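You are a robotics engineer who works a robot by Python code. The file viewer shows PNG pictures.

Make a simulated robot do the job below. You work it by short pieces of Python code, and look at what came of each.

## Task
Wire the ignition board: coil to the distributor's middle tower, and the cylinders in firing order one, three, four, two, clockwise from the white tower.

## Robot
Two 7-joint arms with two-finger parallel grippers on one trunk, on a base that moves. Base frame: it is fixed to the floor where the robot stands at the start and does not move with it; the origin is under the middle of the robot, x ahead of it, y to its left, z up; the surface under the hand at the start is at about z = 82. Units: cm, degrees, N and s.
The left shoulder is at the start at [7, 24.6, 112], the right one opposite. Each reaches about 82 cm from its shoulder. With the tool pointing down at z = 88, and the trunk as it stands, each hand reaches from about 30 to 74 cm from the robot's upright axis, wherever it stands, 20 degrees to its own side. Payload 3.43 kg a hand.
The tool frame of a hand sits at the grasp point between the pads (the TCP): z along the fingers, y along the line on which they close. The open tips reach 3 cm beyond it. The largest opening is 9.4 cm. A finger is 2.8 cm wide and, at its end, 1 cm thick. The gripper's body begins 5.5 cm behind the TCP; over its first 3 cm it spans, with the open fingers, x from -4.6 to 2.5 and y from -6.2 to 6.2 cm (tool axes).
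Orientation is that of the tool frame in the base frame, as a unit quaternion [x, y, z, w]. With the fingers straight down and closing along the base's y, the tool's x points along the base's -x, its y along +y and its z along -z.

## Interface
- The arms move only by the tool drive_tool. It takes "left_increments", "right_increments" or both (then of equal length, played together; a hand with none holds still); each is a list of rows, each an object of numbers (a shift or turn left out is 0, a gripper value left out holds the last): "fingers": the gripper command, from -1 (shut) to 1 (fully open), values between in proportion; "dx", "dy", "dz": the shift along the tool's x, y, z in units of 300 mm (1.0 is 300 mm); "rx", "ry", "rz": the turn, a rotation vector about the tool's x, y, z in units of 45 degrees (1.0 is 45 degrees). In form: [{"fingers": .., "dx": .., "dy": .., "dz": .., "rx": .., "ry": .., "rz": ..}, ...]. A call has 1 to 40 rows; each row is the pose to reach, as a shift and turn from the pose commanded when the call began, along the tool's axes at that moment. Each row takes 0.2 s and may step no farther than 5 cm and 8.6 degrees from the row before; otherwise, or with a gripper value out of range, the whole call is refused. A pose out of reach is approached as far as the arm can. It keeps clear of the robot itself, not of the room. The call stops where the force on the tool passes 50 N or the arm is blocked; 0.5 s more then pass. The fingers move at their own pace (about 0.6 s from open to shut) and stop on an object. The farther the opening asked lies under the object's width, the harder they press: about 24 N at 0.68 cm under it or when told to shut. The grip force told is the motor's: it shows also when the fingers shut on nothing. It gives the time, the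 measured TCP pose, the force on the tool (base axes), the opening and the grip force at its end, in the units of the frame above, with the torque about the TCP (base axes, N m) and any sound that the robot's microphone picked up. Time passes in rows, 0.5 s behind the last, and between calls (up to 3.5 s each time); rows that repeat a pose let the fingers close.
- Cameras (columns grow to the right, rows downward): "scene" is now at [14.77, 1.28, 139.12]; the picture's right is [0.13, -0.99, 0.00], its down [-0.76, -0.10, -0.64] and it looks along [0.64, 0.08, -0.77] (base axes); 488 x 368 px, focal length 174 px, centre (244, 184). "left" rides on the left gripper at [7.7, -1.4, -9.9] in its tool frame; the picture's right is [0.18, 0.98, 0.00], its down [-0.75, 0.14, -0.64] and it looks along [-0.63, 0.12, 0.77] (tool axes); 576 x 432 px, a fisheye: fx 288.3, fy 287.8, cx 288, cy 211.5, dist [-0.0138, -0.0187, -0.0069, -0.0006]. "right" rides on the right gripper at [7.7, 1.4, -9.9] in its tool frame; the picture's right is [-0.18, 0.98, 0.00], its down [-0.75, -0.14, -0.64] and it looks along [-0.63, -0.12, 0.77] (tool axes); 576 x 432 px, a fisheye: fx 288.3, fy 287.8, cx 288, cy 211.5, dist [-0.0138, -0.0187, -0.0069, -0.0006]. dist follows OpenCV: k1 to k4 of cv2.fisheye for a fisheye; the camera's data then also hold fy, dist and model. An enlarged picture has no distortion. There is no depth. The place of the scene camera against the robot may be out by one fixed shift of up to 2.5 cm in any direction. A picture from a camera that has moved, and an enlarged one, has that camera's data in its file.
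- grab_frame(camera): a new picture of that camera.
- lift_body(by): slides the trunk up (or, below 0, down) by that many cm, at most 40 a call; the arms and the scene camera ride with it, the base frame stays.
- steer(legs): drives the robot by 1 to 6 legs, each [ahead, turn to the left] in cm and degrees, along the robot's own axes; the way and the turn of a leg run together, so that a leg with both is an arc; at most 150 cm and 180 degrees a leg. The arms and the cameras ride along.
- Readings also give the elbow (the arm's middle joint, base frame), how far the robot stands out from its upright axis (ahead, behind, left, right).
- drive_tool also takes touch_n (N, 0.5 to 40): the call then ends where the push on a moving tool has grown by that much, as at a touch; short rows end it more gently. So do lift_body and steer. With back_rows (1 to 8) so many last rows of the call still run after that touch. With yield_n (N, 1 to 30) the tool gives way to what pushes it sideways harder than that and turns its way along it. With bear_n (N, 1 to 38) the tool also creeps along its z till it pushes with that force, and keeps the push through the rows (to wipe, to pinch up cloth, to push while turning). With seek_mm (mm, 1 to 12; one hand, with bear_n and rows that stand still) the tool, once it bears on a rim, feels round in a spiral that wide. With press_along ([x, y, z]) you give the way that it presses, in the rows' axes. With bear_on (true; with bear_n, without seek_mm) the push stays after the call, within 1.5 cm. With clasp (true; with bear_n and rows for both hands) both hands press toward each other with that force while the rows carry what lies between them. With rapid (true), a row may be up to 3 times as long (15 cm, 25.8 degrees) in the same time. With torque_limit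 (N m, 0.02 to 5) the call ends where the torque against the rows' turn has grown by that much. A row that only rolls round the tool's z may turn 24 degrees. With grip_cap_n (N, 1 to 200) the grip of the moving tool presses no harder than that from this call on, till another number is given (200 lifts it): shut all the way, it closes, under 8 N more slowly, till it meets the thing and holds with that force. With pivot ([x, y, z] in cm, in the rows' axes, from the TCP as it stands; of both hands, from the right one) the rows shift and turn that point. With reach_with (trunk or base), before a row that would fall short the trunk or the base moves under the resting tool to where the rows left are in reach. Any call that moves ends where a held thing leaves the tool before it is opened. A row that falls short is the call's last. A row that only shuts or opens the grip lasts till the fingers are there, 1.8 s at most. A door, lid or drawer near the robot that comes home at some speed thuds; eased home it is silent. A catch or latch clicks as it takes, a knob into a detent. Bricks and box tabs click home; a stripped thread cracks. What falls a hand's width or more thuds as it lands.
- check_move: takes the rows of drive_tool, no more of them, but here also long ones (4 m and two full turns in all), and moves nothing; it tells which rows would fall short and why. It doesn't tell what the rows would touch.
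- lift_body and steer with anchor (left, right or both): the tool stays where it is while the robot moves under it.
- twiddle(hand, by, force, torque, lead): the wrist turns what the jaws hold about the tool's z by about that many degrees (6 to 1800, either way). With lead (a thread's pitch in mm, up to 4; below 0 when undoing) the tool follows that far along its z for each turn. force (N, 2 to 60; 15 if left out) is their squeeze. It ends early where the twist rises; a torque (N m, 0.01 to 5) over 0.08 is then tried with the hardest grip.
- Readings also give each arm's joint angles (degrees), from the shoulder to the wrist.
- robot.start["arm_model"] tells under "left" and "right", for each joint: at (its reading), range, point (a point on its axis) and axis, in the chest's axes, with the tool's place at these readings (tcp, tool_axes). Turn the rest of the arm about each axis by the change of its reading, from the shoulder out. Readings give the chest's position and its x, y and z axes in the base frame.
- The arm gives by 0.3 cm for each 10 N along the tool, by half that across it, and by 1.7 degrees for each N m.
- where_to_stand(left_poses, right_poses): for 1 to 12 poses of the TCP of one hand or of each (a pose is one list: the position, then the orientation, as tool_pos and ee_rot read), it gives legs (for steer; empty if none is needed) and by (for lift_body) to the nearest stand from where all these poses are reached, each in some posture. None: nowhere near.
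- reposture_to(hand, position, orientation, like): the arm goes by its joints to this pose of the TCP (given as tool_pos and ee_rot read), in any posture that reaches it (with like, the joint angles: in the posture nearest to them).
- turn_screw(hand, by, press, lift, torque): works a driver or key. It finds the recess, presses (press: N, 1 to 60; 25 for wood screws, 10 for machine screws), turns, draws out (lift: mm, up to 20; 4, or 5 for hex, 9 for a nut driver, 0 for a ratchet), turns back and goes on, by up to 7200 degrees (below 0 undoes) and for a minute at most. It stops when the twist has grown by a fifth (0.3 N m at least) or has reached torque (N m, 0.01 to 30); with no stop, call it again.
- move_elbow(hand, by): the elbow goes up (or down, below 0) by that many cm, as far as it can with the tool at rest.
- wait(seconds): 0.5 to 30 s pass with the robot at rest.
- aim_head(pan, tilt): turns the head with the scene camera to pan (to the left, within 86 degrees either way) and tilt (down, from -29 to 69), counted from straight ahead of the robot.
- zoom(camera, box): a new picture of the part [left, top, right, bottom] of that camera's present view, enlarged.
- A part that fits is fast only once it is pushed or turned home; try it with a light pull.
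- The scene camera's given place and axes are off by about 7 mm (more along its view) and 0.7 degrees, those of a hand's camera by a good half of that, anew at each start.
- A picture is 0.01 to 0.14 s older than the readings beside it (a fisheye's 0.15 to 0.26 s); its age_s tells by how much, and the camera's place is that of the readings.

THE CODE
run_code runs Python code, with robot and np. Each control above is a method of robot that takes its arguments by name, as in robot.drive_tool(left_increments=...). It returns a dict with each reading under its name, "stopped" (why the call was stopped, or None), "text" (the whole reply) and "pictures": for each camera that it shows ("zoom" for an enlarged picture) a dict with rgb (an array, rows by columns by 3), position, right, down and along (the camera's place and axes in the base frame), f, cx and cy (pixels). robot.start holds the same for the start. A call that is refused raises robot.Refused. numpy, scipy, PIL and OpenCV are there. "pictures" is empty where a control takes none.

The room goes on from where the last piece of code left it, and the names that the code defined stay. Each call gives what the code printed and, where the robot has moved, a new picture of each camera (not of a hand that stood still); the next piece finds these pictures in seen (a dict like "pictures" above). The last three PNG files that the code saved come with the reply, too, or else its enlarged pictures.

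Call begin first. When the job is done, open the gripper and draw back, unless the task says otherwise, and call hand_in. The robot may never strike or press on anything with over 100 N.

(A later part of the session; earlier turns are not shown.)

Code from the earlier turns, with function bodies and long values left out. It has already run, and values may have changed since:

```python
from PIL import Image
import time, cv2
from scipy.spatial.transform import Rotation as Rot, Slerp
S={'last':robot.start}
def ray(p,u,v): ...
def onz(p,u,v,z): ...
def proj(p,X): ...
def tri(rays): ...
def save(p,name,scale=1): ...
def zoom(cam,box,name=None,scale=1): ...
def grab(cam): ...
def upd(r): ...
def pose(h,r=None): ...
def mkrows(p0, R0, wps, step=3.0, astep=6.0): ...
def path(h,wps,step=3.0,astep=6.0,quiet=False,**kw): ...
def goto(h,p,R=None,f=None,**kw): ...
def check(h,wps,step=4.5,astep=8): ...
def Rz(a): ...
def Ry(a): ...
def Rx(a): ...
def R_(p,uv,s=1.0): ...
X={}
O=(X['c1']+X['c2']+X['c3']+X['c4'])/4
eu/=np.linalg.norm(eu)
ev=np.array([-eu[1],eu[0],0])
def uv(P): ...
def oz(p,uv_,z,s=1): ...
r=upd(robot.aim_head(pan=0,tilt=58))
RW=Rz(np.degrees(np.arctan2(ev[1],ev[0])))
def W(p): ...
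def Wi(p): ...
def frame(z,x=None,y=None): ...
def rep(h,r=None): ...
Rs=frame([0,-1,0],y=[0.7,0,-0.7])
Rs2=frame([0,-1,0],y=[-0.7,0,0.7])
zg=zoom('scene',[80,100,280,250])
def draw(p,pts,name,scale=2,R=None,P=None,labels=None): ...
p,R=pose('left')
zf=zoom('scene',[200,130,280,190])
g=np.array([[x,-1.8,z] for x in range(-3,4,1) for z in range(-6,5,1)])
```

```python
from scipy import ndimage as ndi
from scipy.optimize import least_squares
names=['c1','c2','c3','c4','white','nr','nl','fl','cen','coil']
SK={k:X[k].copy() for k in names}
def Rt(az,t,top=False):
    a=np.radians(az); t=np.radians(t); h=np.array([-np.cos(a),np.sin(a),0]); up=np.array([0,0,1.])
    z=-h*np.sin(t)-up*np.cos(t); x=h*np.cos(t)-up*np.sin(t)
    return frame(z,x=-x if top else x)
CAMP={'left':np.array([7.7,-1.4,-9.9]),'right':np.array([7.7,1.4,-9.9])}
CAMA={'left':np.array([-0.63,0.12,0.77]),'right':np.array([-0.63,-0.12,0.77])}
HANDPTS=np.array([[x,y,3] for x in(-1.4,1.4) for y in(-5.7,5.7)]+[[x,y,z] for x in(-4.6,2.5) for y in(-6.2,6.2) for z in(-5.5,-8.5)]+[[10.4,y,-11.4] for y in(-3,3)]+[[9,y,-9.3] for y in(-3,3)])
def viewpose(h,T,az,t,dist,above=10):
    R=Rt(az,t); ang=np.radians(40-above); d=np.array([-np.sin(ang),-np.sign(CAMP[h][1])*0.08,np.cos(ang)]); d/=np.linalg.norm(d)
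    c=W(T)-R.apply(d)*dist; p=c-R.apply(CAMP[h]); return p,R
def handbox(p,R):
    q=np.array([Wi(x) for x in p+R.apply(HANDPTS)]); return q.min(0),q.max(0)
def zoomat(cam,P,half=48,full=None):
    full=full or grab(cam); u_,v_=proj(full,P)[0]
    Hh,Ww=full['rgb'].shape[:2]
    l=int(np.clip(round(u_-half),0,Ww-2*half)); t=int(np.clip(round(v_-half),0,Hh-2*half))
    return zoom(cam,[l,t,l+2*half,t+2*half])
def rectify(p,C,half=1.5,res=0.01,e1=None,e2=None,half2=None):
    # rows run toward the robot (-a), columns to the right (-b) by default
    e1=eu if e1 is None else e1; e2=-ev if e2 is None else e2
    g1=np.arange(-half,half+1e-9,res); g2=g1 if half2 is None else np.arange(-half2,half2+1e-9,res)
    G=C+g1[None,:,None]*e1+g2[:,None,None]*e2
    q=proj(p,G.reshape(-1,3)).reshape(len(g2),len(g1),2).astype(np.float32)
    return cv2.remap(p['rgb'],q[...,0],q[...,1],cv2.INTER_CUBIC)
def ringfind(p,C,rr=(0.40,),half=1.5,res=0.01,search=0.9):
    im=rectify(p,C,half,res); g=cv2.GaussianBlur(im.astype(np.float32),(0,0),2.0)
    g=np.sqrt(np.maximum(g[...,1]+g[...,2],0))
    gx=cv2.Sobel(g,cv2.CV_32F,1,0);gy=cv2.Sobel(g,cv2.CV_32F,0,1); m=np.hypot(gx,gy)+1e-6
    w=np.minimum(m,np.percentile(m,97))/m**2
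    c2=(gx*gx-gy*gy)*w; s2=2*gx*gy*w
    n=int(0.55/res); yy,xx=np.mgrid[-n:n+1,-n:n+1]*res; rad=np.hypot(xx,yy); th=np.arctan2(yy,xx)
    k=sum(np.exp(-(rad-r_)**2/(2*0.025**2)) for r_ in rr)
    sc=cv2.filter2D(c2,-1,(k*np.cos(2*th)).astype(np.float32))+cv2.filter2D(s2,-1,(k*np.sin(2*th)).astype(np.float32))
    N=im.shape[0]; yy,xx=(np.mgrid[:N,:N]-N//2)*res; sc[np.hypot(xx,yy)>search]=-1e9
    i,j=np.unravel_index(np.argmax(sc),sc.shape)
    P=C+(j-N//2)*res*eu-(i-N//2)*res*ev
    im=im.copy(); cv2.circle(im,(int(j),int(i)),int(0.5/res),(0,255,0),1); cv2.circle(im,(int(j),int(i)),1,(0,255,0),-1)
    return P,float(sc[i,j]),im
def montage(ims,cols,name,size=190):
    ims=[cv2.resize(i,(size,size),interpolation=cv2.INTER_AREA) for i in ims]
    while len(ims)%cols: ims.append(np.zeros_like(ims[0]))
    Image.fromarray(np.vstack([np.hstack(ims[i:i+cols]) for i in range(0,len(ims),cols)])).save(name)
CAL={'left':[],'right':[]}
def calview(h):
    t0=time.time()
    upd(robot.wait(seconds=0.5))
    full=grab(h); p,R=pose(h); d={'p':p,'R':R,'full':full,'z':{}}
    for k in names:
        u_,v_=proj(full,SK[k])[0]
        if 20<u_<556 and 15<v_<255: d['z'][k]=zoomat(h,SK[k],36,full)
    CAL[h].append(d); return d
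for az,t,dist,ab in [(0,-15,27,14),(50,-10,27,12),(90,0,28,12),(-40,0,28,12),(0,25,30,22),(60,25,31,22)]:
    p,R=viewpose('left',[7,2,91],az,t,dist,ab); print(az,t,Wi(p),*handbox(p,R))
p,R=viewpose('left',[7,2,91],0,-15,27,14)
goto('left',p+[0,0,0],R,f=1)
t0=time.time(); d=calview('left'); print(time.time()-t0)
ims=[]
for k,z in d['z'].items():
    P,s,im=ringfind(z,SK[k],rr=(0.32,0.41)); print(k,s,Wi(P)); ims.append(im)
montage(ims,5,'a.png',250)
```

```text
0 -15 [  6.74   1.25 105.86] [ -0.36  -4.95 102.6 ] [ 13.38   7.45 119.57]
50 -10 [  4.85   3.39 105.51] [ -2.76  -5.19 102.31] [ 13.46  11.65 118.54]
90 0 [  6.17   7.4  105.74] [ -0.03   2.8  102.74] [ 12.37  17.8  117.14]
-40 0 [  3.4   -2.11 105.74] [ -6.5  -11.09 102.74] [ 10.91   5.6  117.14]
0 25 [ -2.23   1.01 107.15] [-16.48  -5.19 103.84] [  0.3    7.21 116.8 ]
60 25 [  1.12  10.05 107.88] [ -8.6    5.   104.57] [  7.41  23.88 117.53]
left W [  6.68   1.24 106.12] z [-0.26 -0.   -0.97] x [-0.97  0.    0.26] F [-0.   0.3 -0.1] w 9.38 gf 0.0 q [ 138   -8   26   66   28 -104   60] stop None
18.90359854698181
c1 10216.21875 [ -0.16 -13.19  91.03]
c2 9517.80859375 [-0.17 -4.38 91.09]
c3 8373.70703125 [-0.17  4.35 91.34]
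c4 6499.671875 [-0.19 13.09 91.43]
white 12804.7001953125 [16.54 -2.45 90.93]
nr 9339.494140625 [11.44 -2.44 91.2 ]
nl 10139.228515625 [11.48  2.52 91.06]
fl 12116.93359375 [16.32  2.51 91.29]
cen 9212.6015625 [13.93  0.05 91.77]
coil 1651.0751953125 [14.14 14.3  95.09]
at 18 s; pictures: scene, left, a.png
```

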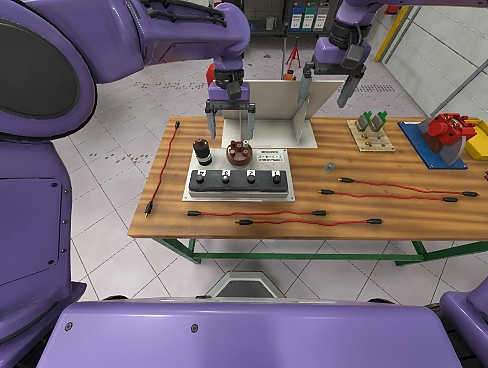

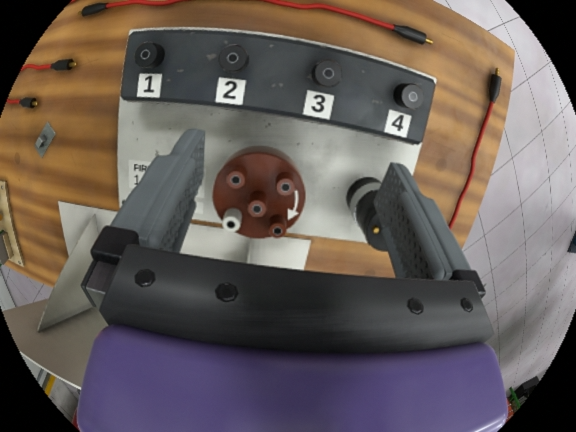

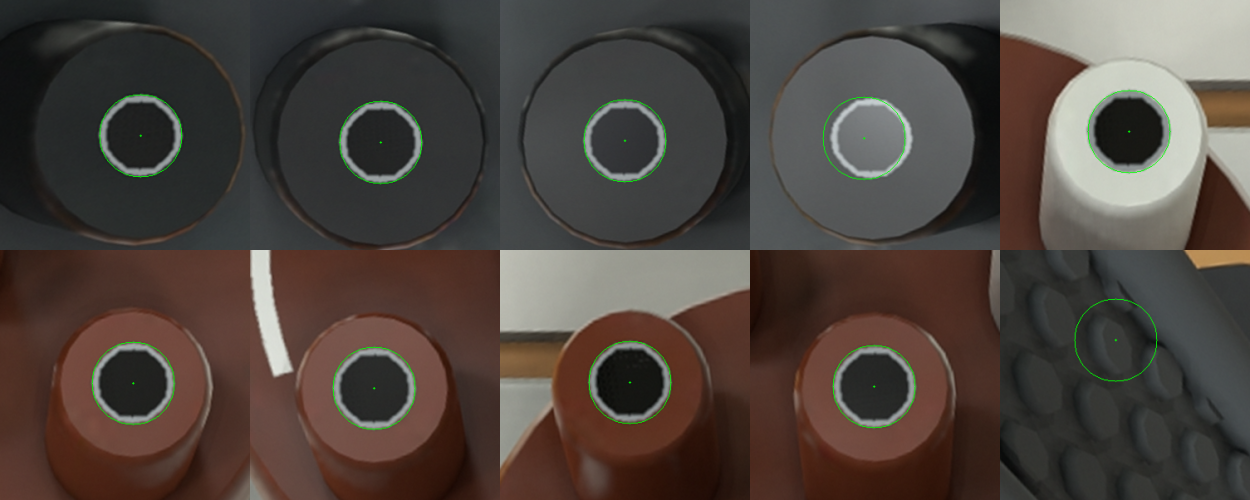

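```python
for az,t,dist,ab in [(0,25,30,22),(60,25,31,22),(90,0,28,12),(50,-10,27,12),(-40,0,28,12)]:
    p,R=viewpose('left',[7,2,91],az,t,dist,ab)
    goto('left',p,R); calview('left')
goto('left',W([-2,32,113]),Rt(20,0))
def detect(h):
    ims=[]
    for d in CAL[h]:
        d['det']={}
        for k in names:
            if k in d['z']:
                z=d['z'][k]; P,s,im=ringfind(z,SK[k],rr=(0.41,0.49))
                cv2.putText(im,'%s %d'%(k,s),(5,30),cv2.FONT_HERSHEY_SIMPLEX,1,(255,255,0),2)
                d['det'][k]=(P,s); ims.append(im)
            else: ims.append(np.zeros((301,301,3),np.uint8))
    montage(ims,10,h+'.png',130)
detect('left')
```

```text
left W [ -2.23   0.96 107.27] z [ 0.42  0.01 -0.91] x [-0.91 -0.   -0.42] F [ 0.2  0.7 -0.1] w 9.38 gf 0.0 q [170   5  41 118 -26 -50  78] stop None
left W [  1.04  10.04 107.63] z [ 0.21 -0.37 -0.91] x [-0.44  0.79 -0.42] F [ 1.3  0.  -0.5] w 9.38 gf 0.1 q [144  50  52 116 -36 -68  10] stop None
left W [  6.2    7.41 105.94] z [ 0.01 -0.   -1.  ] x [-0.  1. -0.] F [ 0.9 -0.9  0.1] w 9.38 gf 0.0 q [132  25  56  90 -23 -95 -11] stop None
left W [  4.9    3.51 105.47] z [-0.11  0.14 -0.98] x [-0.64  0.75  0.18] F [-0.1 -0.5 -0.9] w 9.38 gf 0.0 q [ 136    7   47   80   -6 -101   28] stop None
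left W [  3.44  -2.24 105.8 ] z [-0. -0. -1.] x [-0.77 -0.64  0.  ] F [ 0.3 -0.2  0. ] w 9.38 gf 0.1 q [152  -9  31  86  14 -78  97] stop None
left W [ -2.05  32.1  113.03] z [ 0. -0. -1.] x [-0.94  0.34 -0.  ] F [-0.   0.4  0.1] w 9.38 gf 0.0 q [ 170   56   26  105  -17 -114   45] stop None
at 36 s; pictures: scene, left, left.png
```

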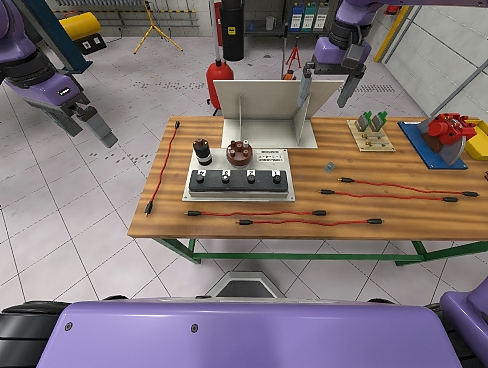

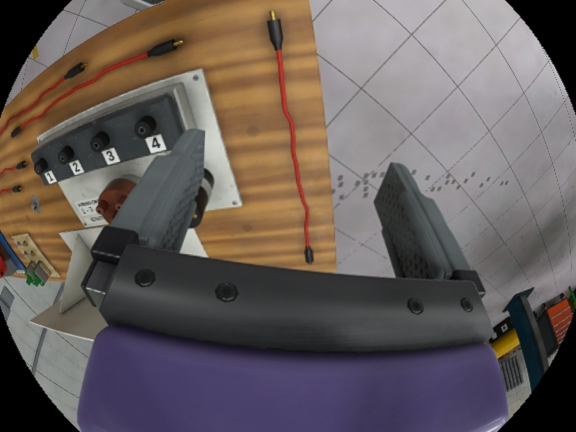

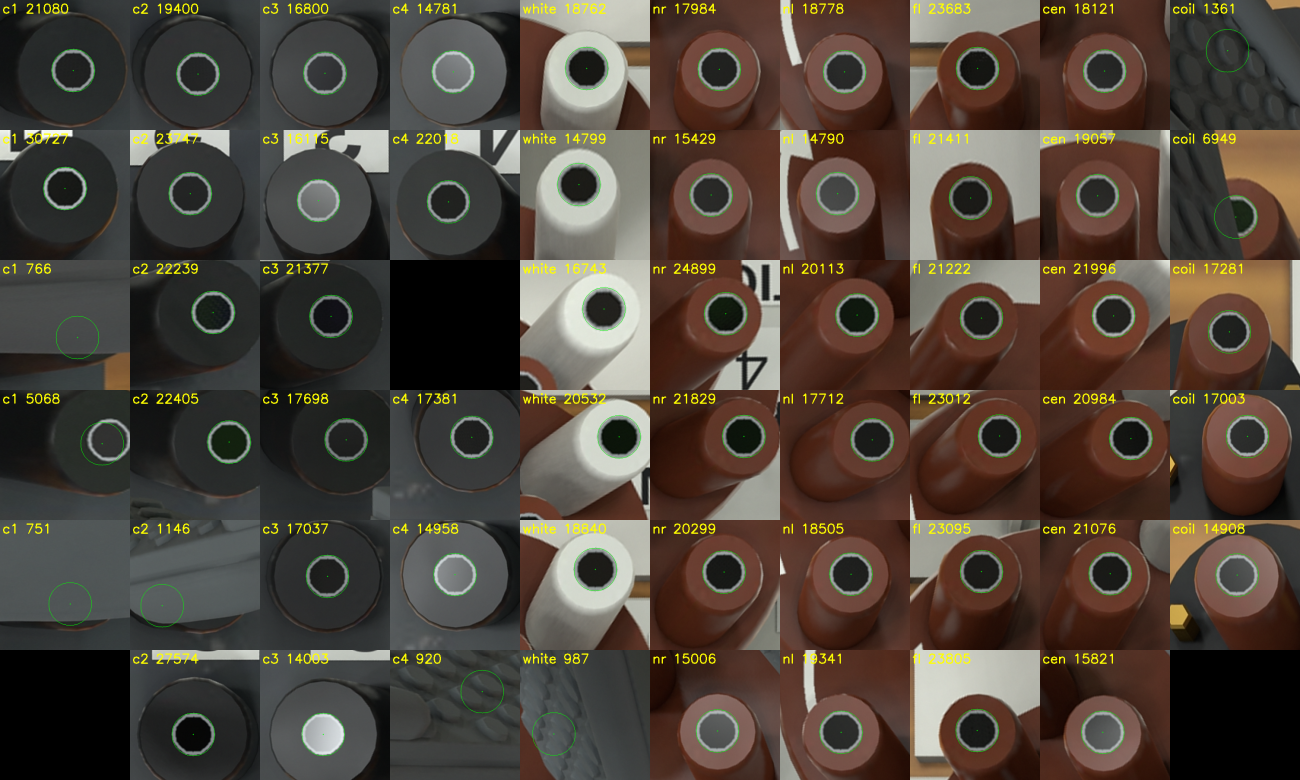

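```python
goto('right',W([0,-14,113]),Rt(0,0))
for az,t,dist,ab in [(0,-15,27,14),(0,25,30,22),(-60,25,31,22),(-90,0,28,12),(-50,-10,27,12),(40,0,28,12)]:
    p,R=viewpose('right',[7,0,91],az,t,dist,ab)
    goto('right',p,R); calview('right')
goto('right',W([0,-30,113]),Rt(-20,0))
detect('right')
```

```text
right W [  0.02 -14.08 112.78] z [ 0. -0. -1.] x [-1.  0. -0.] F [ 1.1 -0.1  0.1] w 9.38 gf 0.1 q [169  -1  21  98  22 -84  46] stop None
right W [  6.62   0.77 106.14] z [-0.26  0.   -0.96] x [-0.96  0.    0.27] F [ 0.8 -0.1  1. ] w 9.38 gf 0.1 q [ 130  -16   33   50   30 -112   72] stop None
right W [ -2.25   0.97 106.87] z [ 0.42  0.   -0.91] x [-0.91 -0.   -0.42] F [-0.5  0.2  0.9] w 9.38 gf 0.1 q [166  -6  47 107 -21 -54  82] stop None
right W [  1.08  -8.22 108.32] z [ 0.21  0.37 -0.91] x [-0.45 -0.79 -0.42] F [-0.1 -0.2  0.4] w 9.38 gf 0.0 q [140  36  58 112 -36 -63  17] stop None
right W [  6.16  -5.4  105.48] z [-0.01  0.   -1.  ] x [ 0. -1. -0.] F [-0.4  0.2  0. ] w 9.38 gf 0.1 q [127  12  61  80 -21 -97  -6] stop None
right W [  4.87  -1.2  105.67] z [-0.11 -0.14 -0.98] x [-0.64 -0.75  0.17] F [-0.4  0.4  0.5] w 9.38 gf 0.0 q [ 132   -5   50   67   -1 -105   33] stop None
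right W [  3.5    4.08 105.92] z [ 0. -0. -1.] x [-0.77  0.64 -0.  ] F [0.  0.  0.6] w 9.38 gf 0.0 q [143 -14  41  72  10 -85 110] stop None
right W [ -0.19 -30.19 112.76] z [ 0.    0.01 -1.  ] x [-0.94 -0.34 -0.  ] F [-0.4 -1.  -0.1] w 9.38 gf 0.0 q [ 160   47   36  104  -15 -106   48] stop None
at 58 s; pictures: scene, right, right.png
```

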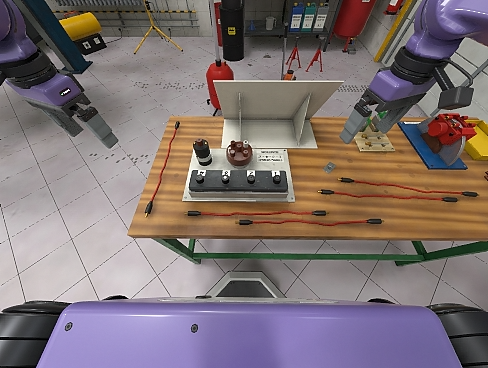

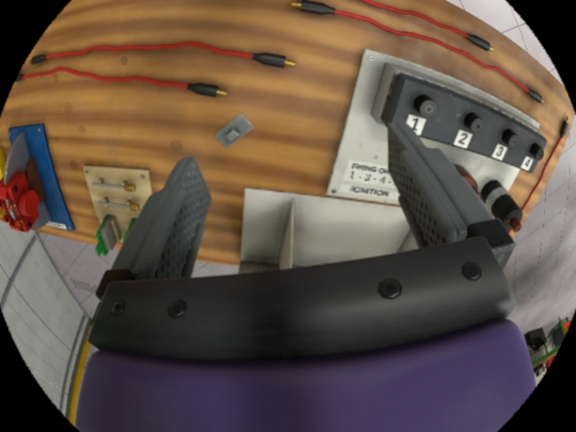

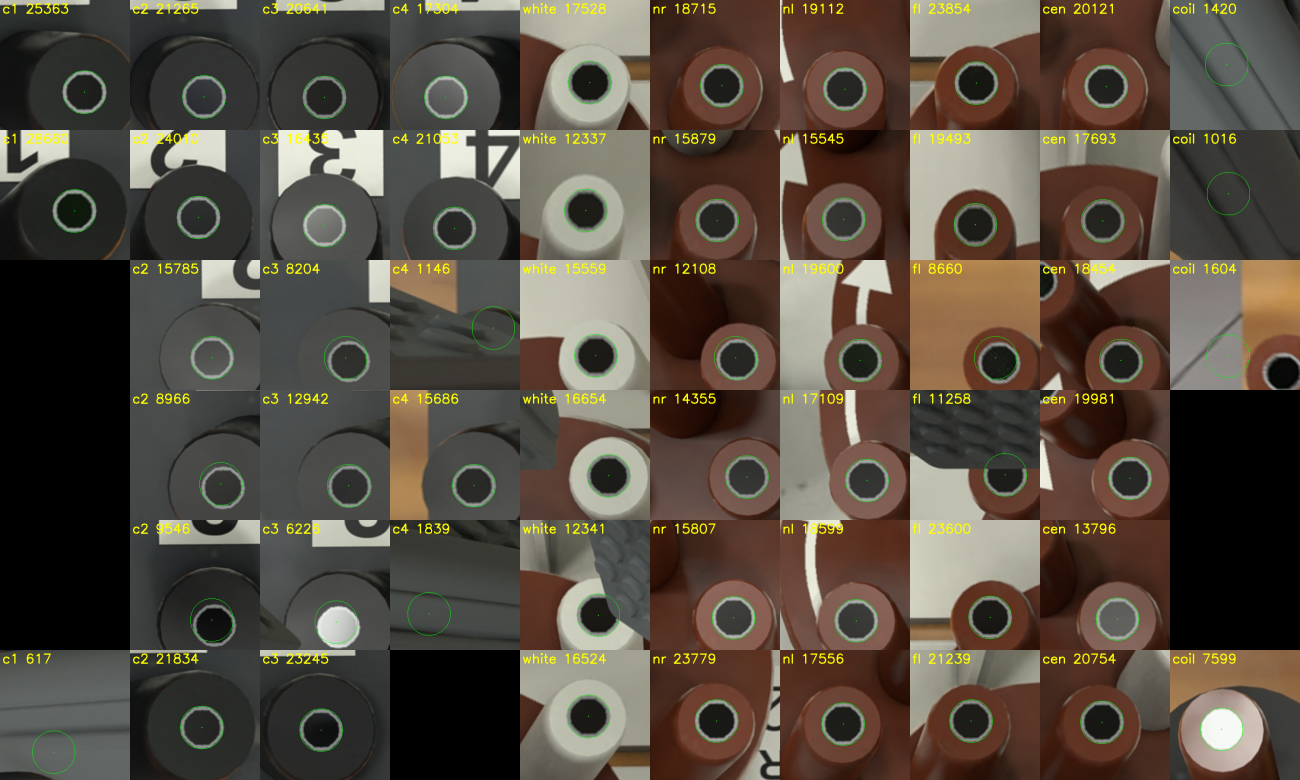

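```python
CC={'left':np.zeros(6),'right':np.zeros(6),'scene':np.zeros(6)}
def corr(p,cam,c=None):
    c=CC[cam] if c is None else c
    A=np.stack([p['right'],p['down'],p['along']],1); U,_,Vt=np.linalg.svd(A); A=U@Vt
    B=A@Rot.from_rotvec(c[3:]).as_matrix()
    q=dict(p); q['position']=np.array(p['position'])+A@c[:3]; q['right'],q['down'],q['along']=B[:,0],B[:,1],B[:,2]; return q
def getobs(thr):
    ob=[]
    for h in CAL:
        for i,d in enumerate(CAL[h]):
            for k,z in d['z'].items():
                zc=corr(z,h); P,s,im=ringfind(zc,SK[k],rr=(0.41,0.49),half=1.8,search=1.25)
                if s>thr: ob.append((h,i,k,z,proj(zc,P)[0]))
    return ob
def ba(ob,perview=0):
    def res(x):
        out=[]
        for h,i,k,z,q in ob:
            c=x[:6] if h=='left' else x[6:12]; j=names.index(k); P=x[12+3*j:15+3*j]
            zc=corr(z,h,c); dist=(P-zc['position'])@zc['along']
            out+=list((proj(zc,P)[0]-q)/z['f']*dist)
        return np.array(out+list(x[:3]*0.02)+list(x[6:9]*0.02)+list(x[3:6]*1)+list(x[9:12]*1))
    x0=np.r_[CC['left'],CC['right'],np.concatenate([SK[k] for k in names])]
    s=least_squares(res,x0,loss='soft_l1',f_scale=0.05); x=s.x
    CC['left'],CC['right']=x[:6].copy(),x[6:12].copy()
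    for j,k in enumerate(names): SK[k]=x[12+3*j:15+3*j].copy()
    r=res(x)[:2*len(ob)].reshape(-1,2); print('n',len(ob),'rms',np.sqrt((r**2).mean()),'max',abs(r).max())
    return r
for it in range(2):
    ob=getobs(12000); r=ba(ob)
for h in ('left','right'): print(h,CC[h][:3],np.degrees(CC[h][3:]))
for k in names: print(k,Wi(SK[k]))
for h in CAL:
    for i in range(len(CAL[h])):
        m=[j for j,o in enumerate(ob) if o[0]==h and o[1]==i]; print(h,i,len(m),r[m].mean(0),r[m].std(0))
```

```text
n 94 rms 0.05356143251616051 max 0.20313477378379802
n 90 rms 0.052589739601992216 max 0.1959350600605201
left [-0.27 -0.15  0.42] [ 0.03 -0.52  0.19]
right [0.1  0.33 0.94] [ 0.18 -0.89  0.09]
c1 [ -0.1  -13.1   91.58]
c2 [-0.08 -4.54 91.61]
c3 [-0.04  3.97 91.57]
c4 [ 0.03 12.45 91.56]
white [16.03 -2.76 91.49]
nr [11.22 -2.74 91.48]
nl [11.23  2.06 91.48]
fl [16.03  2.04 91.47]
cen [13.63 -0.35 92.08]
coil [13.7  13.65 94.71]
left 0 9 [ 0.11 -0.03] [0.04 0.01]
left 1 9 [-0.06 -0.02] [0.05 0.01]
left 2 7 [0.01 0.1 ] [0.01 0.01]
left 3 8 [-0.04 -0.01] [0.03 0.02]
left 4 8 [-0.03  0.01] [0.01 0.01]
left 5 5 [0.07 0.  ] [0.02 0.01]
right 0 9 [0.03 0.  ] [0.02 0.03]
right 1 8 [ 0. -0.] [0.03 0.01]
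right 2 8 [-0.05 -0.01] [0.02 0.01]
right 3 7 [ 0.01 -0.01] [0.02 0.01]
right 4 5 [-0.12  0.06] [0.01 0.01]
right 5 7 [ 0.05 -0.  ] [0.01 0.03]
at 58 s; pictures: none, as the robot has not moved
```

```python
GP=np.array([-0.83,0,2.43])   # grasp point in the tool frame for a corner grasp
def tcp_for(Pw,R,g=GP): return W(Pw)-R.apply(g)
def fing(w): return float(np.clip(2*w/9.4-1,-1,1))
Rp=Rt(-90,45,True)
wps=[(W([-8,-18,106]),Rt(45,0),None),(tcp_for([-12,-2.5,93],Rp),Rp,fing(4.5))]
check('right',wps)
r=path('right',wps,step=3,astep=7)
full=grab('right')
z1=corr(zoomat('right',W([-12,-2.3,83]),75,full),'right')
def gridim(p,C,half=5,res=0.0125,name=None):
    im=rectify(p,C,half,res).copy(); c=Wi(C); N=im.shape[0]
    for a in range(int(np.ceil(c[0]-half)),int(np.floor(c[0]+half))+1):
        for b in range(int(np.ceil(c[1]-half)),int(np.floor(c[1]+half))+1):
            j=int(round((c[1]-b+half)/res)); i=int(round((c[0]-a+half)/res))
            cv2.circle(im,(j,i),2,(0,255,0),-1)
            if b==int(np.floor(c[1]+half)): cv2.putText(im,str(a),(j+3,i-3),cv2.FONT_HERSHEY_SIMPLEX,0.45,(255,255,0),1)
            elif a==int(np.ceil(c[0]-half)): cv2.putText(im,str(b),(j+3,i-3),cv2.FONT_HERSHEY_SIMPLEX,0.45,(255,255,0),1)
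    if name: Image.fromarray(im).save(name)
    return im
gridim(z1,W([-12,-2.3,83]),name='a.png')
print(Wi(z1['position']))
```

```text
every row is in reach
right W [-12.11  -3.79  95.38] z [-0.01  0.7  -0.71] x [0.   0.71 0.7 ] F [ 0.6 -0.1 -0.5] w 4.5 gf 0.1 q [136  37  41 137 -33 -15 138] stop None
[-10.67  -5.43 106.82]
at 63 s; pictures: scene, right, a.png
```

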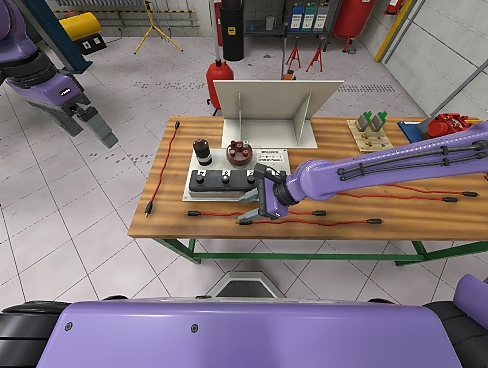

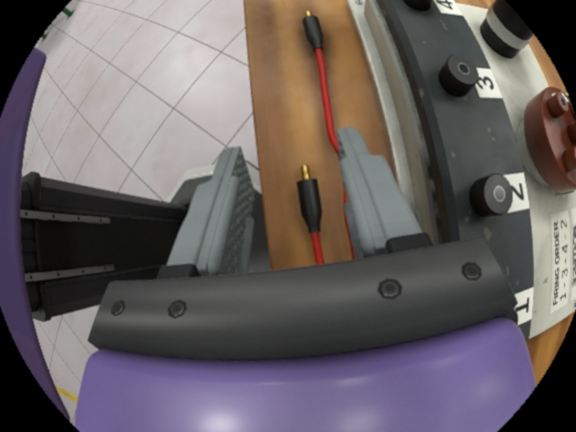

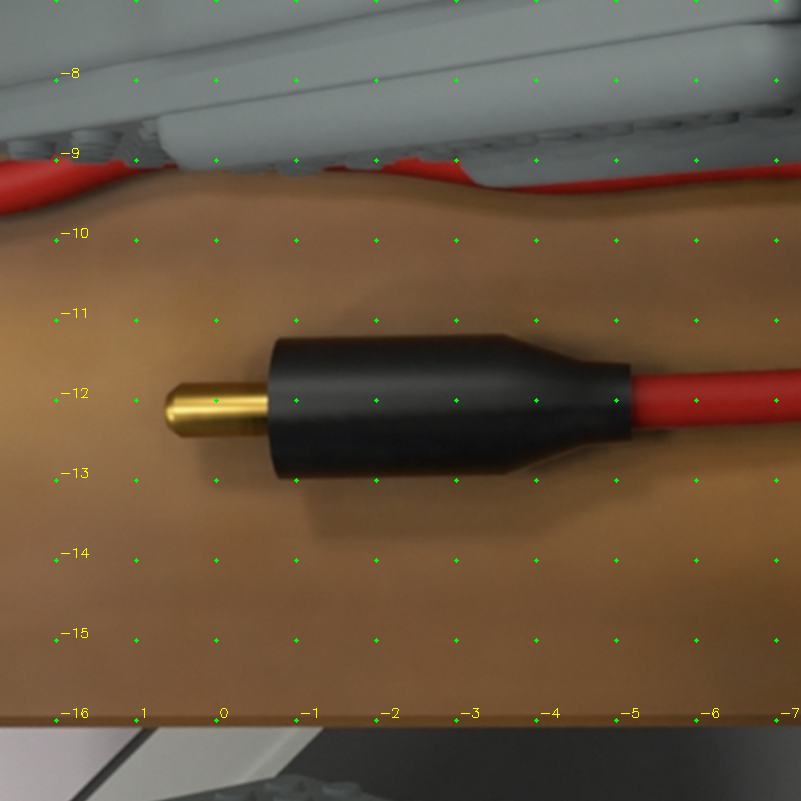

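```python
PROF=[(1.4,0.17),(1.2,0.34),(0.0,0.34),(0.0,0.89),(-2.87,0.89),(-3.75,0.49),(-4.45,0.47)]
def perp(d):
    e=np.cross(d,[0.3,0.5,0.81]); e/=np.linalg.norm(e); return e,np.cross(d,e)
def ringpts(F,d,s,r,n=40):
    e1,e2=perp(d); th=np.linspace(0,2*np.pi,n,endpoint=False)
    return F+d*s+r*(np.cos(th)[:,None]*e1+np.sin(th)[:,None]*e2)
def overlay(p,F,d,im=None,col=(0,255,0),scale=1):
    im=cv2.resize(p['rgb'],None,fx=scale,fy=scale,interpolation=cv2.INTER_CUBIC) if im is None else im
    for i in (0,1,3,4,5):
        q=np.vstack([proj(p,ringpts(F,d,*PROF[i])),proj(p,ringpts(F,d,*PROF[i+1]))]); q=(q+.5)*scale-.5
        hull=cv2.convexHull(q.astype(np.float32))
        cv2.polylines(im,[np.round(hull*16).astype(np.int32)],True,col,1,cv2.LINE_AA,4)
    return im
def sil(p,F,d,parts=('cyl','taper','pin','tip','front')):
    # silhouette sample points (3D) and outward image normals
    c=p['position']; w=c-F; wp=w-d*(w@d); D=np.linalg.norm(wp); n0=wp/D; n1=np.cross(d,n0); out=[]
    def side(s,r,sg,slope=0):
        ca=np.clip((r+slope*(w@d-s))/D,-0.9,0.9); nn=n0*ca+sg*n1*np.sqrt(1-ca*ca); return F+d*s+r*nn,nn-slope*d
    for sg in(-1,1):
        if 'cyl' in parts: out+=[side(s,0.89,sg)+('b',) for s in np.linspace(-2.7,-0.15,12)]
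        if 'taper' in parts:
            out+=[side(s,0.89+(s+2.87)*0.4545,sg,0.4545)+('b',) for s in np.linspace(-3.6,-3.05,4)]
            out+=[side(s,0.48,sg)+('b',) for s in np.linspace(-4.35,-3.95,3)]
        if 'pin' in parts: out+=[side(s,0.34,sg)+('p',) for s in np.linspace(0.45,1.1,5)]
        if 'front' in parts:
            for y in(0.45,0.55,0.65,0.75):
                x=np.sqrt(0.89**2-y*y)*(1 if w@d<0 else -1); out.append((F+n0*x+n1*sg*y,d,'b'))
    return out
def edges(p,F,d,rng=0.3,parts=('cyl','taper','front')):
    g=cv2.GaussianBlur(p['rgb'].astype(np.float32),(0,0),1.0); out=[]
    for P,nn,kind in sil(p,F,d,parts):
        q=proj(p,P)[0]; dist=np.linalg.norm(P-p['position']); view=(P-p['position'])/dist
        nn=nn-view*(nn@view); nn/=np.linalg.norm(nn)
        ts=np.arange(-rng,rng+1e-9,0.005); qs=proj(p,P+ts[:,None]*nn)
        if qs.min()<1 or qs[:,0].max()>g.shape[1]-2 or qs[:,1].max()>g.shape[0]-2: out.append(None); continue
        v=np.stack([ndi.map_coordinates(g[...,c],[qs[:,1],qs[:,0]],order=1) for c in range(3)],1)
        s=np.log(v[:,0]+15) if kind=='b' else None
        ds=ndi.gaussian_filter1d(s,3,order=1); i=int(np.argmax(ds))
        out.append((P+ts[i]*nn,ds[i]*10) if 2<i<len(ts)-3 else None)
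    return out
def fit_flat(p,F,yaw,z,n=4,verbose=True):
    # plug lying on the table; F in work coordinates
    x=np.array([F[0],F[1],yaw],float)
    def mk(x): return W([x[0],x[1],z]),RW.apply([np.cos(np.radians(x[2])),np.sin(np.radians(x[2])),0])
    parts=('cyl','taper','front')
    for it in range(n):
        E=edges(p,*mk(x),rng=[0.45,0.3,0.15,0.1][min(it,3)],parts=parts)
        def res(x):
            o=[]
            for e,(P,nn,k) in zip(E,sil(p,*mk(x),parts)):
                if e is None or e[1]<0.1: continue
                view=P-p['position']; view/=np.linalg.norm(view); nn=nn-view*(nn@view); nn/=np.linalg.norm(nn)
                o.append((e[0]-P)@nn)
            return np.array(o)
        s=least_squares(res,x,loss='cauchy',f_scale=0.04); x=s.x
    if verbose: print('flat',x,'n',len(s.fun),'mean',s.fun.mean().round(3),'rms',np.sqrt((s.fun**2).mean()).round(3))
    return x,mk(x)
x,(F,d)=fit_flat(z1,[-12.1,-0.77],91.3,83)
im1=overlay(z1,F,d)
def pickpose(x,z,s=2.1,t=45):
    yaw=x[2]; dw=np.array([np.cos(np.radians(yaw)),np.sin(np.radians(yaw)),0])
    R=Rt(-yaw,t,True); return tcp_for(np.array([x[0],x[1],z])-dw*s,R),R
p,R=pickpose(x,86.0)
goto('right',p,R,f=fing(2.9),step=2)
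z2=corr(zoomat('right',W([-12,-2.3,83]),90),'right')
for zz in (82.6,83,83.4):
    fit_flat(z1,x[:2],x[2],zz); x2,(F,d)=fit_flat(z2,x[:2],x[2],zz)
x2,(F,d)=fit_flat(z2,x[:2],x[2],83)
save(np.hstack([im1,overlay(z2,F,d)]),'a.png')
```

```text
flat [-12.1   -0.82  91.09] n 46 mean -0.019 rms 0.024
right W [-12.06  -3.82  87.94] z [-0.01  0.7  -0.71] x [-0.01  0.71  0.7 ] F [-0.1  0.6 -0.2] w 2.89 gf 0.0 q [124  32  36 133 -39  -4 129] stop None
flat [-12.13  -0.75  91.14] n 46 mean -0.005 rms 0.013
flat [-12.04  -0.95  91.11] n 46 mean -0.016 rms 0.021
flat [-12.1   -0.82  91.1 ] n 46 mean -0.019 rms 0.024
flat [-12.03  -1.07  91.54] n 46 mean -0.036 rms 0.043
flat [-12.09  -0.9   91.31] n 46 mean -0.034 rms 0.039
flat [-11.99  -0.85  91.23] n 36 mean -0.033 rms 0.044
flat [-12.03  -1.07  91.54] n 46 mean -0.036 rms 0.043
at 64 s; pictures: scene, right, a.png
```

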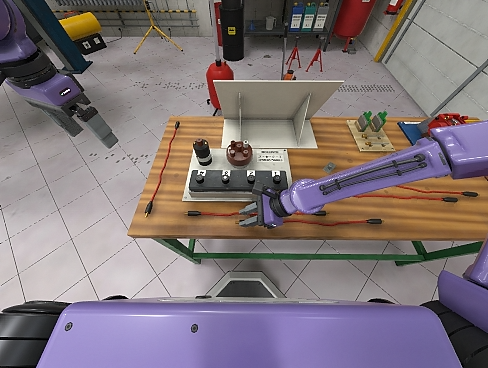

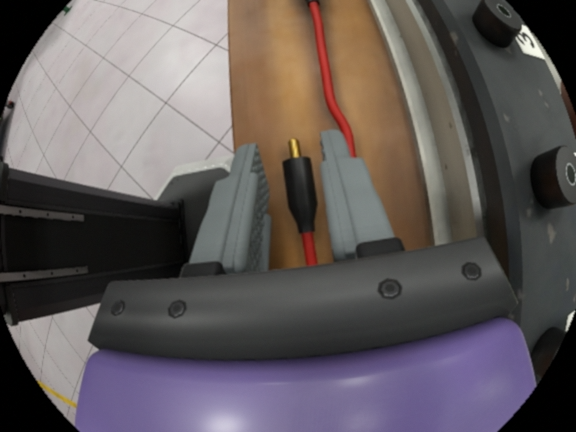

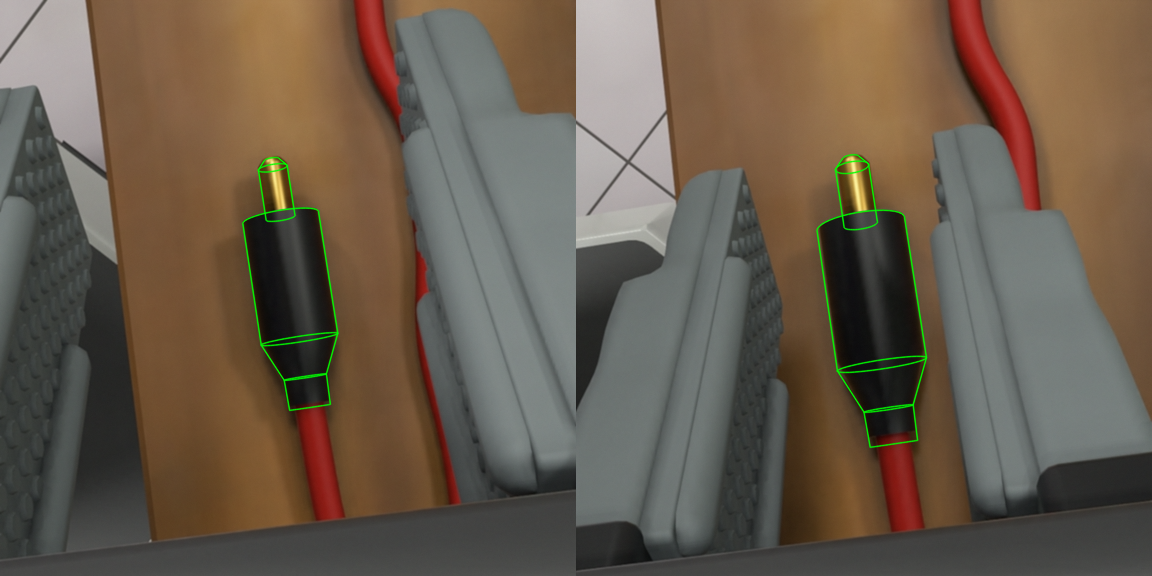

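```python
xB1=np.array([-12.05,-0.89,91.2])
p,R=pickpose(xB1,84.3)
goto('right',p,R,step=1)
p,R=pickpose(xB1,82.6)
r=goto('right',p,R,step=0.2,touch_n=3)
p,R=pose('right')
print('grasp pt',Wi(p+R.apply(GP)),'corners',[Wi(p+R.apply([-1.4,y,3])) for y in(-2,2)])
print(r['text'])
```

```text
right W [-11.94  -4.1   86.81] z [-0.01  0.71 -0.7 ] x [-0.02  0.7   0.71] F [ 0.3  0.3 -0.4] w 2.89 gf 0.0 q [121  33  36 132 -40  -4 127] stop None
right W [-11.96  -4.15  85.09] z [-0.02  0.71 -0.71] x [-0.01  0.71  0.71] F [-1.9  0.4  0.8] w 2.89 gf 0.0 q [118  33  36 130 -41  -3 125] stop stopped in row 10 (right hand): the force on the tool changed by as much as was asked; the commanded pose now lies on the row's line, as far along as the tool got
grasp pt [-12.    -3.02  82.79] corners [array([-14.  ,  -3.06,  81.99]), array([-10.  ,  -2.97,  81.97])]
time_s: 67.7
left_tool_pos: [47.26, 46.8, 113.03]
left_ee_rot: [0.061, 0.998, 0.0, 0.001]
left_ft_force: [-0.5, -0.5, 0.2]
left_moment: [-0.02, -0.01, -0.01]
left_grip_width: 9.38
left_finger_force: 0.1
left_joint angles: [169.9, 56.1, 26.2, 105.0, -16.9, -113.8, 44.5]
left_elbow: [14.17, 52.7, 128.6]
right_tool_pos: [45.71, 9.33, 85.09]
right_ee_rot: [0.568, 0.728, 0.234, -0.304]
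right_ft_force: [-1.9, 0.0, 0.8]
right_moment: [-0.02, 0.0, 0.0]
right_grip_width: 2.89
right_finger_force: 0.0
right_joint angles: [117.7, 32.7, 36.2, 130.5, -40.9, -3.0, 125.2]
right_elbow: [51.13, -28.02, 121.51]
right joints allow a turn about the tool's z of: [160.0, -340.0]
trunk travel left (down, up): [-70.0, 14.0]
robot x, y, heading: [12.7, 2.58, 12.9]
stands out: [49.2, 27.2, 55.8, 46.4]
chest position: [12.49, 2.85, 111.99]
chest axes: [[0.9747, 0.2233, 0.0], [-0.2233, 0.9747, 0.0], [0.0, 0.0, 1.0]]
head pan, tilt: [0.0, 58.1]
stopped in row 10 (right hand): the force on the tool changed by as much as was asked; the commanded pose now lies on the row's line, as far along as the tool got
at 68 s; pictures: scene, right
```

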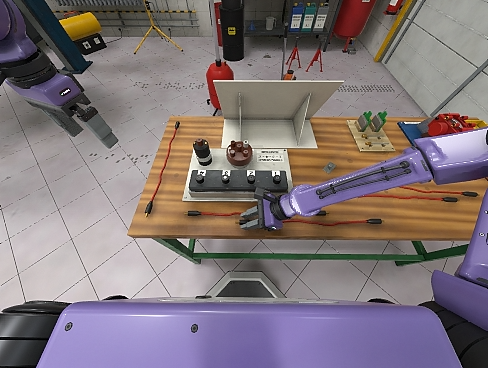

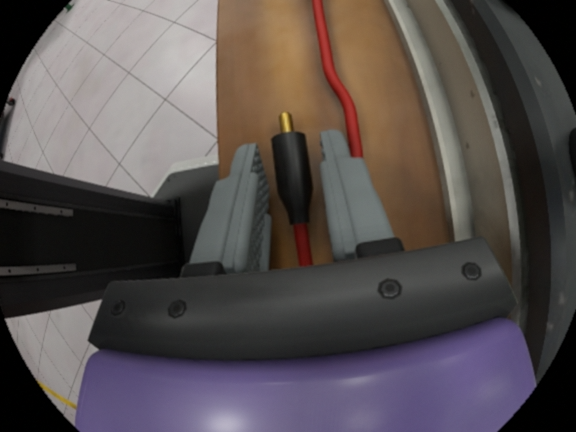

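```python
z3=corr(zoomat('right',W([-12,-2.3,83]),90),'right')
for zz in (82.6,83,83.4): fit_flat(z3,xB1[:2],xB1[2],zz)
p,R=pose('right')
r=path('right',[(p+[0,0,0.04],R,None),(p+[0,0,0.04],R,-1),(p+[0,0,0.04],R,-1),(p+[0,0,0.04],R,-1)])
z4=corr(zoomat('right',W([-12,-2.3,83]),90),'right')
goto('right',p+[0,0,6],R,step=1.0)
p,R=pose('right')
z5=corr(zoomat('right',p+R.apply(GP+np.array([0.5,0,0.5])),90),'right')
save(np.hstack([z4['rgb'],z5['rgb']]),'a.png')
```

```text
flat [-12.06  -0.84  90.94] n 46 mean 0.007 rms 0.012
flat [-12.01  -0.99  91.13] n 46 mean -0.015 rms 0.028
flat [-11.93  -1.16  90.76] n 46 mean -0.029 rms 0.046
right W [-11.93  -4.15  85.13] z [-0.02  0.71 -0.71] x [-0.01  0.71  0.71] F [ 0.9 -0.1 -0.5] w 1.7 gf 24.0 q [118  33  36 130 -41  -3 125] stop None
right W [-11.83  -4.26  91.18] z [-0.02  0.71 -0.71] x [-0.01  0.71  0.71] F [-0.2 -0.4 -0.4] w 1.7 gf 23.8 q [128  36  38 135 -34 -10 129] stop None
at 71 s; pictures: scene, right, a.png
```

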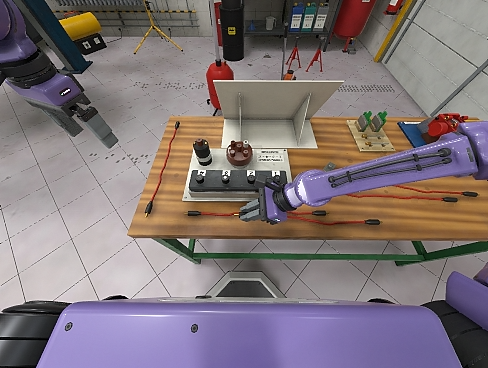

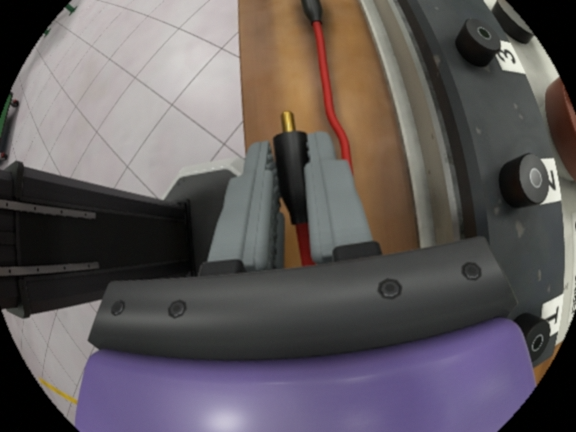

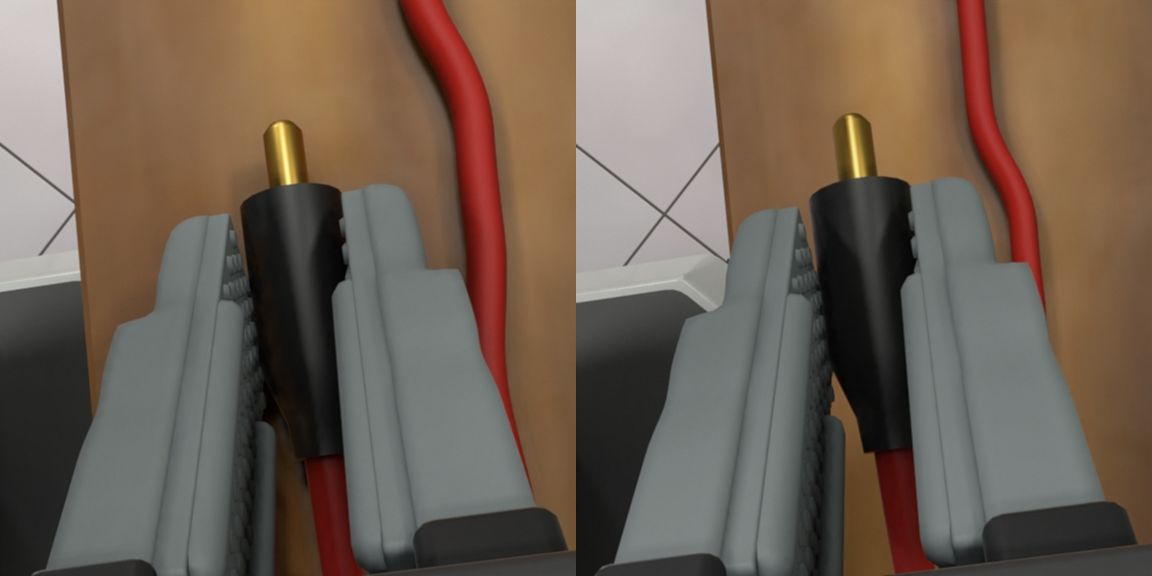

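```python
R1=Rt(-70,45,True); R2=Rt(-50,60,True)
wps=[(tcp_for([-12,-20,107],R1),R1),(tcp_for([-11,-30,120],R2),R2),(tcp_for([-8,-25,134],R2),R2)]
check('right',wps)
```

```text
right hand would fall short: row 3, 4, 5, 6, 7, 8, 9, 10, 11, 12, 13, 14 (row 3: joint 4 at its end (1 is at the shoulder); short by 3.1 cm and 3.0 degrees; another posture of the arm reaches the last pose; with reach_with the robot looks for a place from which the rows are in reach)
at 71 s; pictures: scene
```

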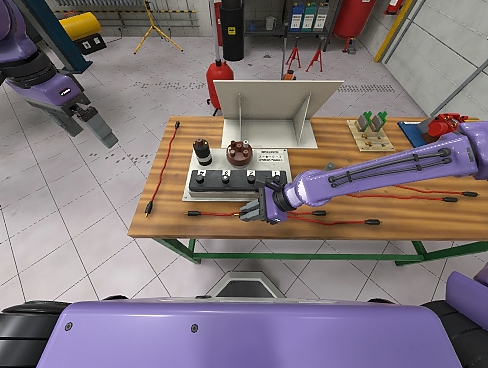

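```python
SH={'left':np.array([-38.8,21.7,112]),'right':np.array([-38.8,-27.6,112])}
def wrist(h,p,R): 
    w=Wi(p-R.apply([0,0,19])); return w,round(float(np.linalg.norm(w-SH[h])),1)
R1=Rt(-90,45,True); R2=Rt(-90,60,True); R3=Rt(-70,70,True)
wps=[(tcp_for([-11,-18,105],R1),R1),(tcp_for([-11,-25,120],R2),R2),(tcp_for([-10,-22,132],R2),R2),(tcp_for([-9,-5,136],R3),R3)]
for p,R in wps: print(wrist('right',p,R))
check('right',wps)
```

```text
(array([-11.  , -32.57, 120.74]), 29.6)
(array([-11.  , -43.14, 131.43]), 37.3)
(array([-10.  , -40.14, 143.43]), 44.4)
(array([-15.79, -23.66, 144.11]), 39.7)
right hand would fall short: row 16 (row 16: joint 1, 7 at its end (1 is at the shoulder); short by 0.8 cm and 1.0 degrees; another posture of the arm reaches the last pose; with reach_with the robot looks for a place from which the rows are in reach)
at 71 s; pictures: scene
```

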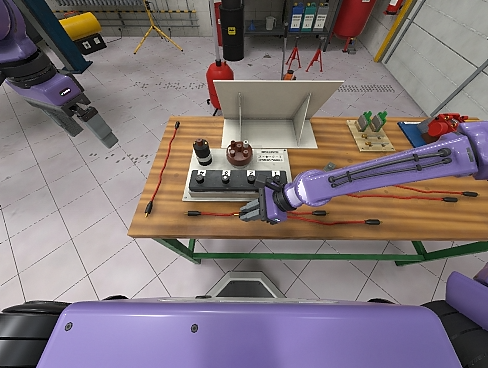

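```python
r=path('right',wps[:2],step=1.5,astep=4)
zoom('scene',[230,40,450,250],'a.png',2)
```

```text
right W [-11.25 -26.69 121.7 ] z [ 0.01  0.87 -0.5 ] x [-0.    0.5   0.87] F [-1.1  0.4 -1. ] w 1.7 gf 23.6 q [166  91  49 120   4 -96 163] stop None
at 76 s; pictures: scene, right, a.png
```

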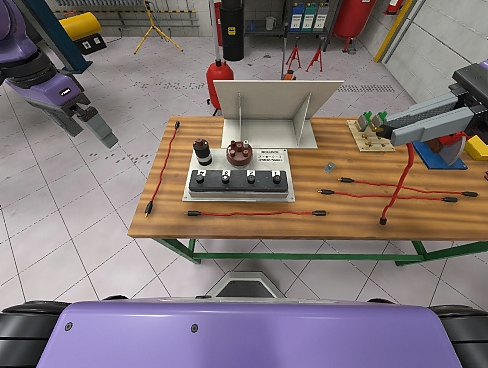

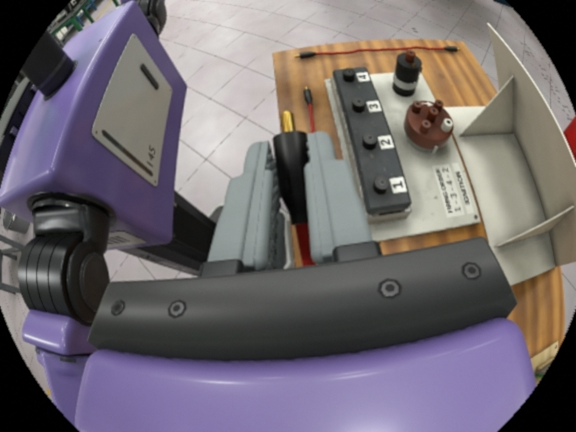

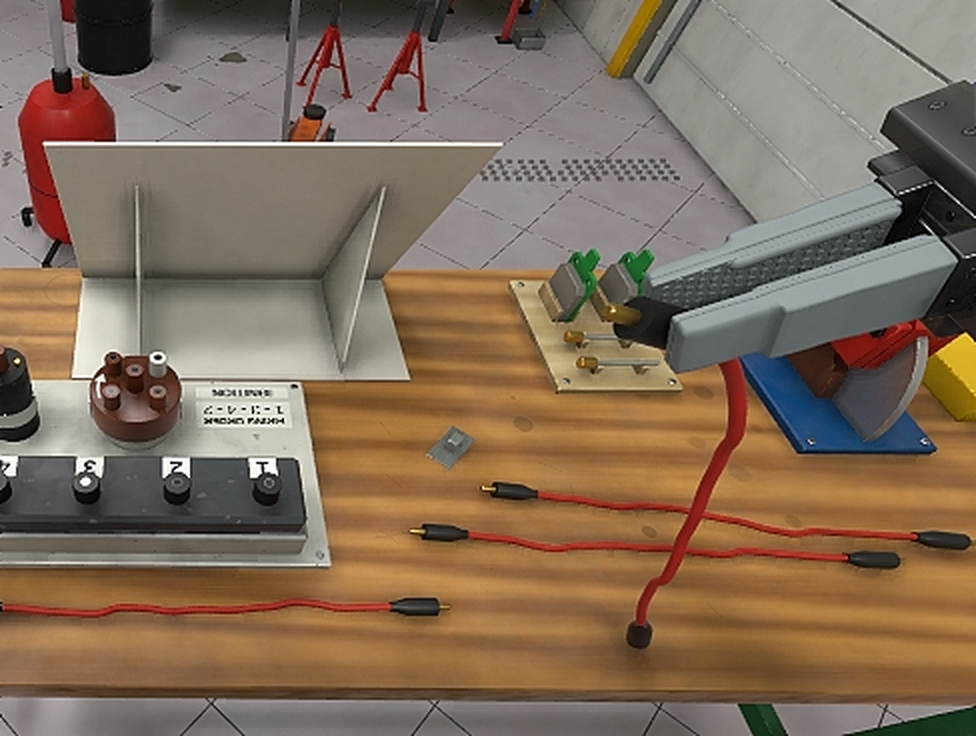

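```python
R2=Rt(-90,55,True)
wps=[(tcp_for([-11,-24,130],R2),R2),(tcp_for([-11,-2,133],R2),R2)]
check('right',wps)
r=path('right',wps,step=1.2,astep=4)
Rl=Rt(80,45)
wl=[(tcp_for([-11,8,100],Rl),Rl,fing(6))]
check('left',wl)
```

```text
every row is in reach
right W [-10.99  -3.59 135.22] z [-0.    0.82 -0.57] x [-0.    0.57  0.82] F [ 0.6  1.3 -0.7] w 1.7 gf 24.1 q [156  42  71 100  12 -72 166] stop None
left hand would fall short: row 10 (row 10: joint 4 at its end (1 is at the shoulder); short by 0.9 cm and 2.0 degrees; the last pose is in reach with the trunk moved by -5.0 cm; with reach_with the robot looks for a place from which the rows are in reach)
at 83 s; pictures: scene, right
```

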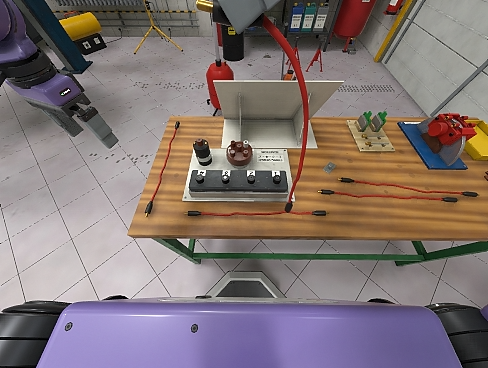

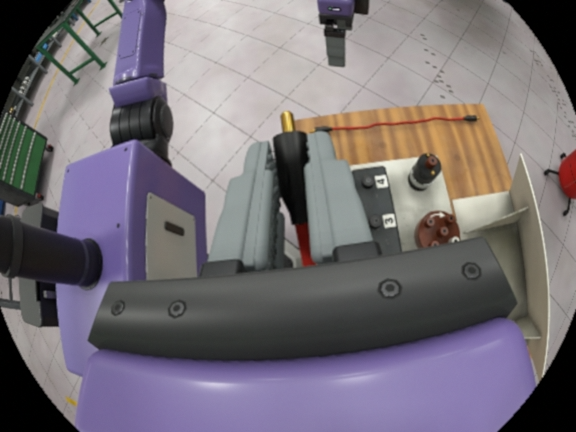

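```python
Rl=Rt(85,45)
wl=[(tcp_for([-8,12,104],Rl),Rl,fing(6)),(tcp_for([-9.5,-3,100],Rl),Rl,fing(6))]
check('left',wl)
r=path('left',wl)
r=upd(robot.wait(seconds=2))
# calibrate the scene camera on the sockets
fs=grab('scene'); obs_s=[]
for k in names:
    z=zoomat('scene',SK[k],20,fs); obs_s.append((k,z))
ims=[rectify(z,SK[k],3,0.02) for k,z in obs_s]
montage(ims,5,'a.png',200)
```

```text
every row is in reach
left W [ -9.56  -0.97 100.99] z [ 0.06 -0.7  -0.71] x [-0.06  0.71 -0.71] F [ 0.6  0.5 -0.1] w 6.01 gf 0.1 q [134  50  53 135 -45 -32 -16] stop None
at 91 s; pictures: scene, left, a.png
```

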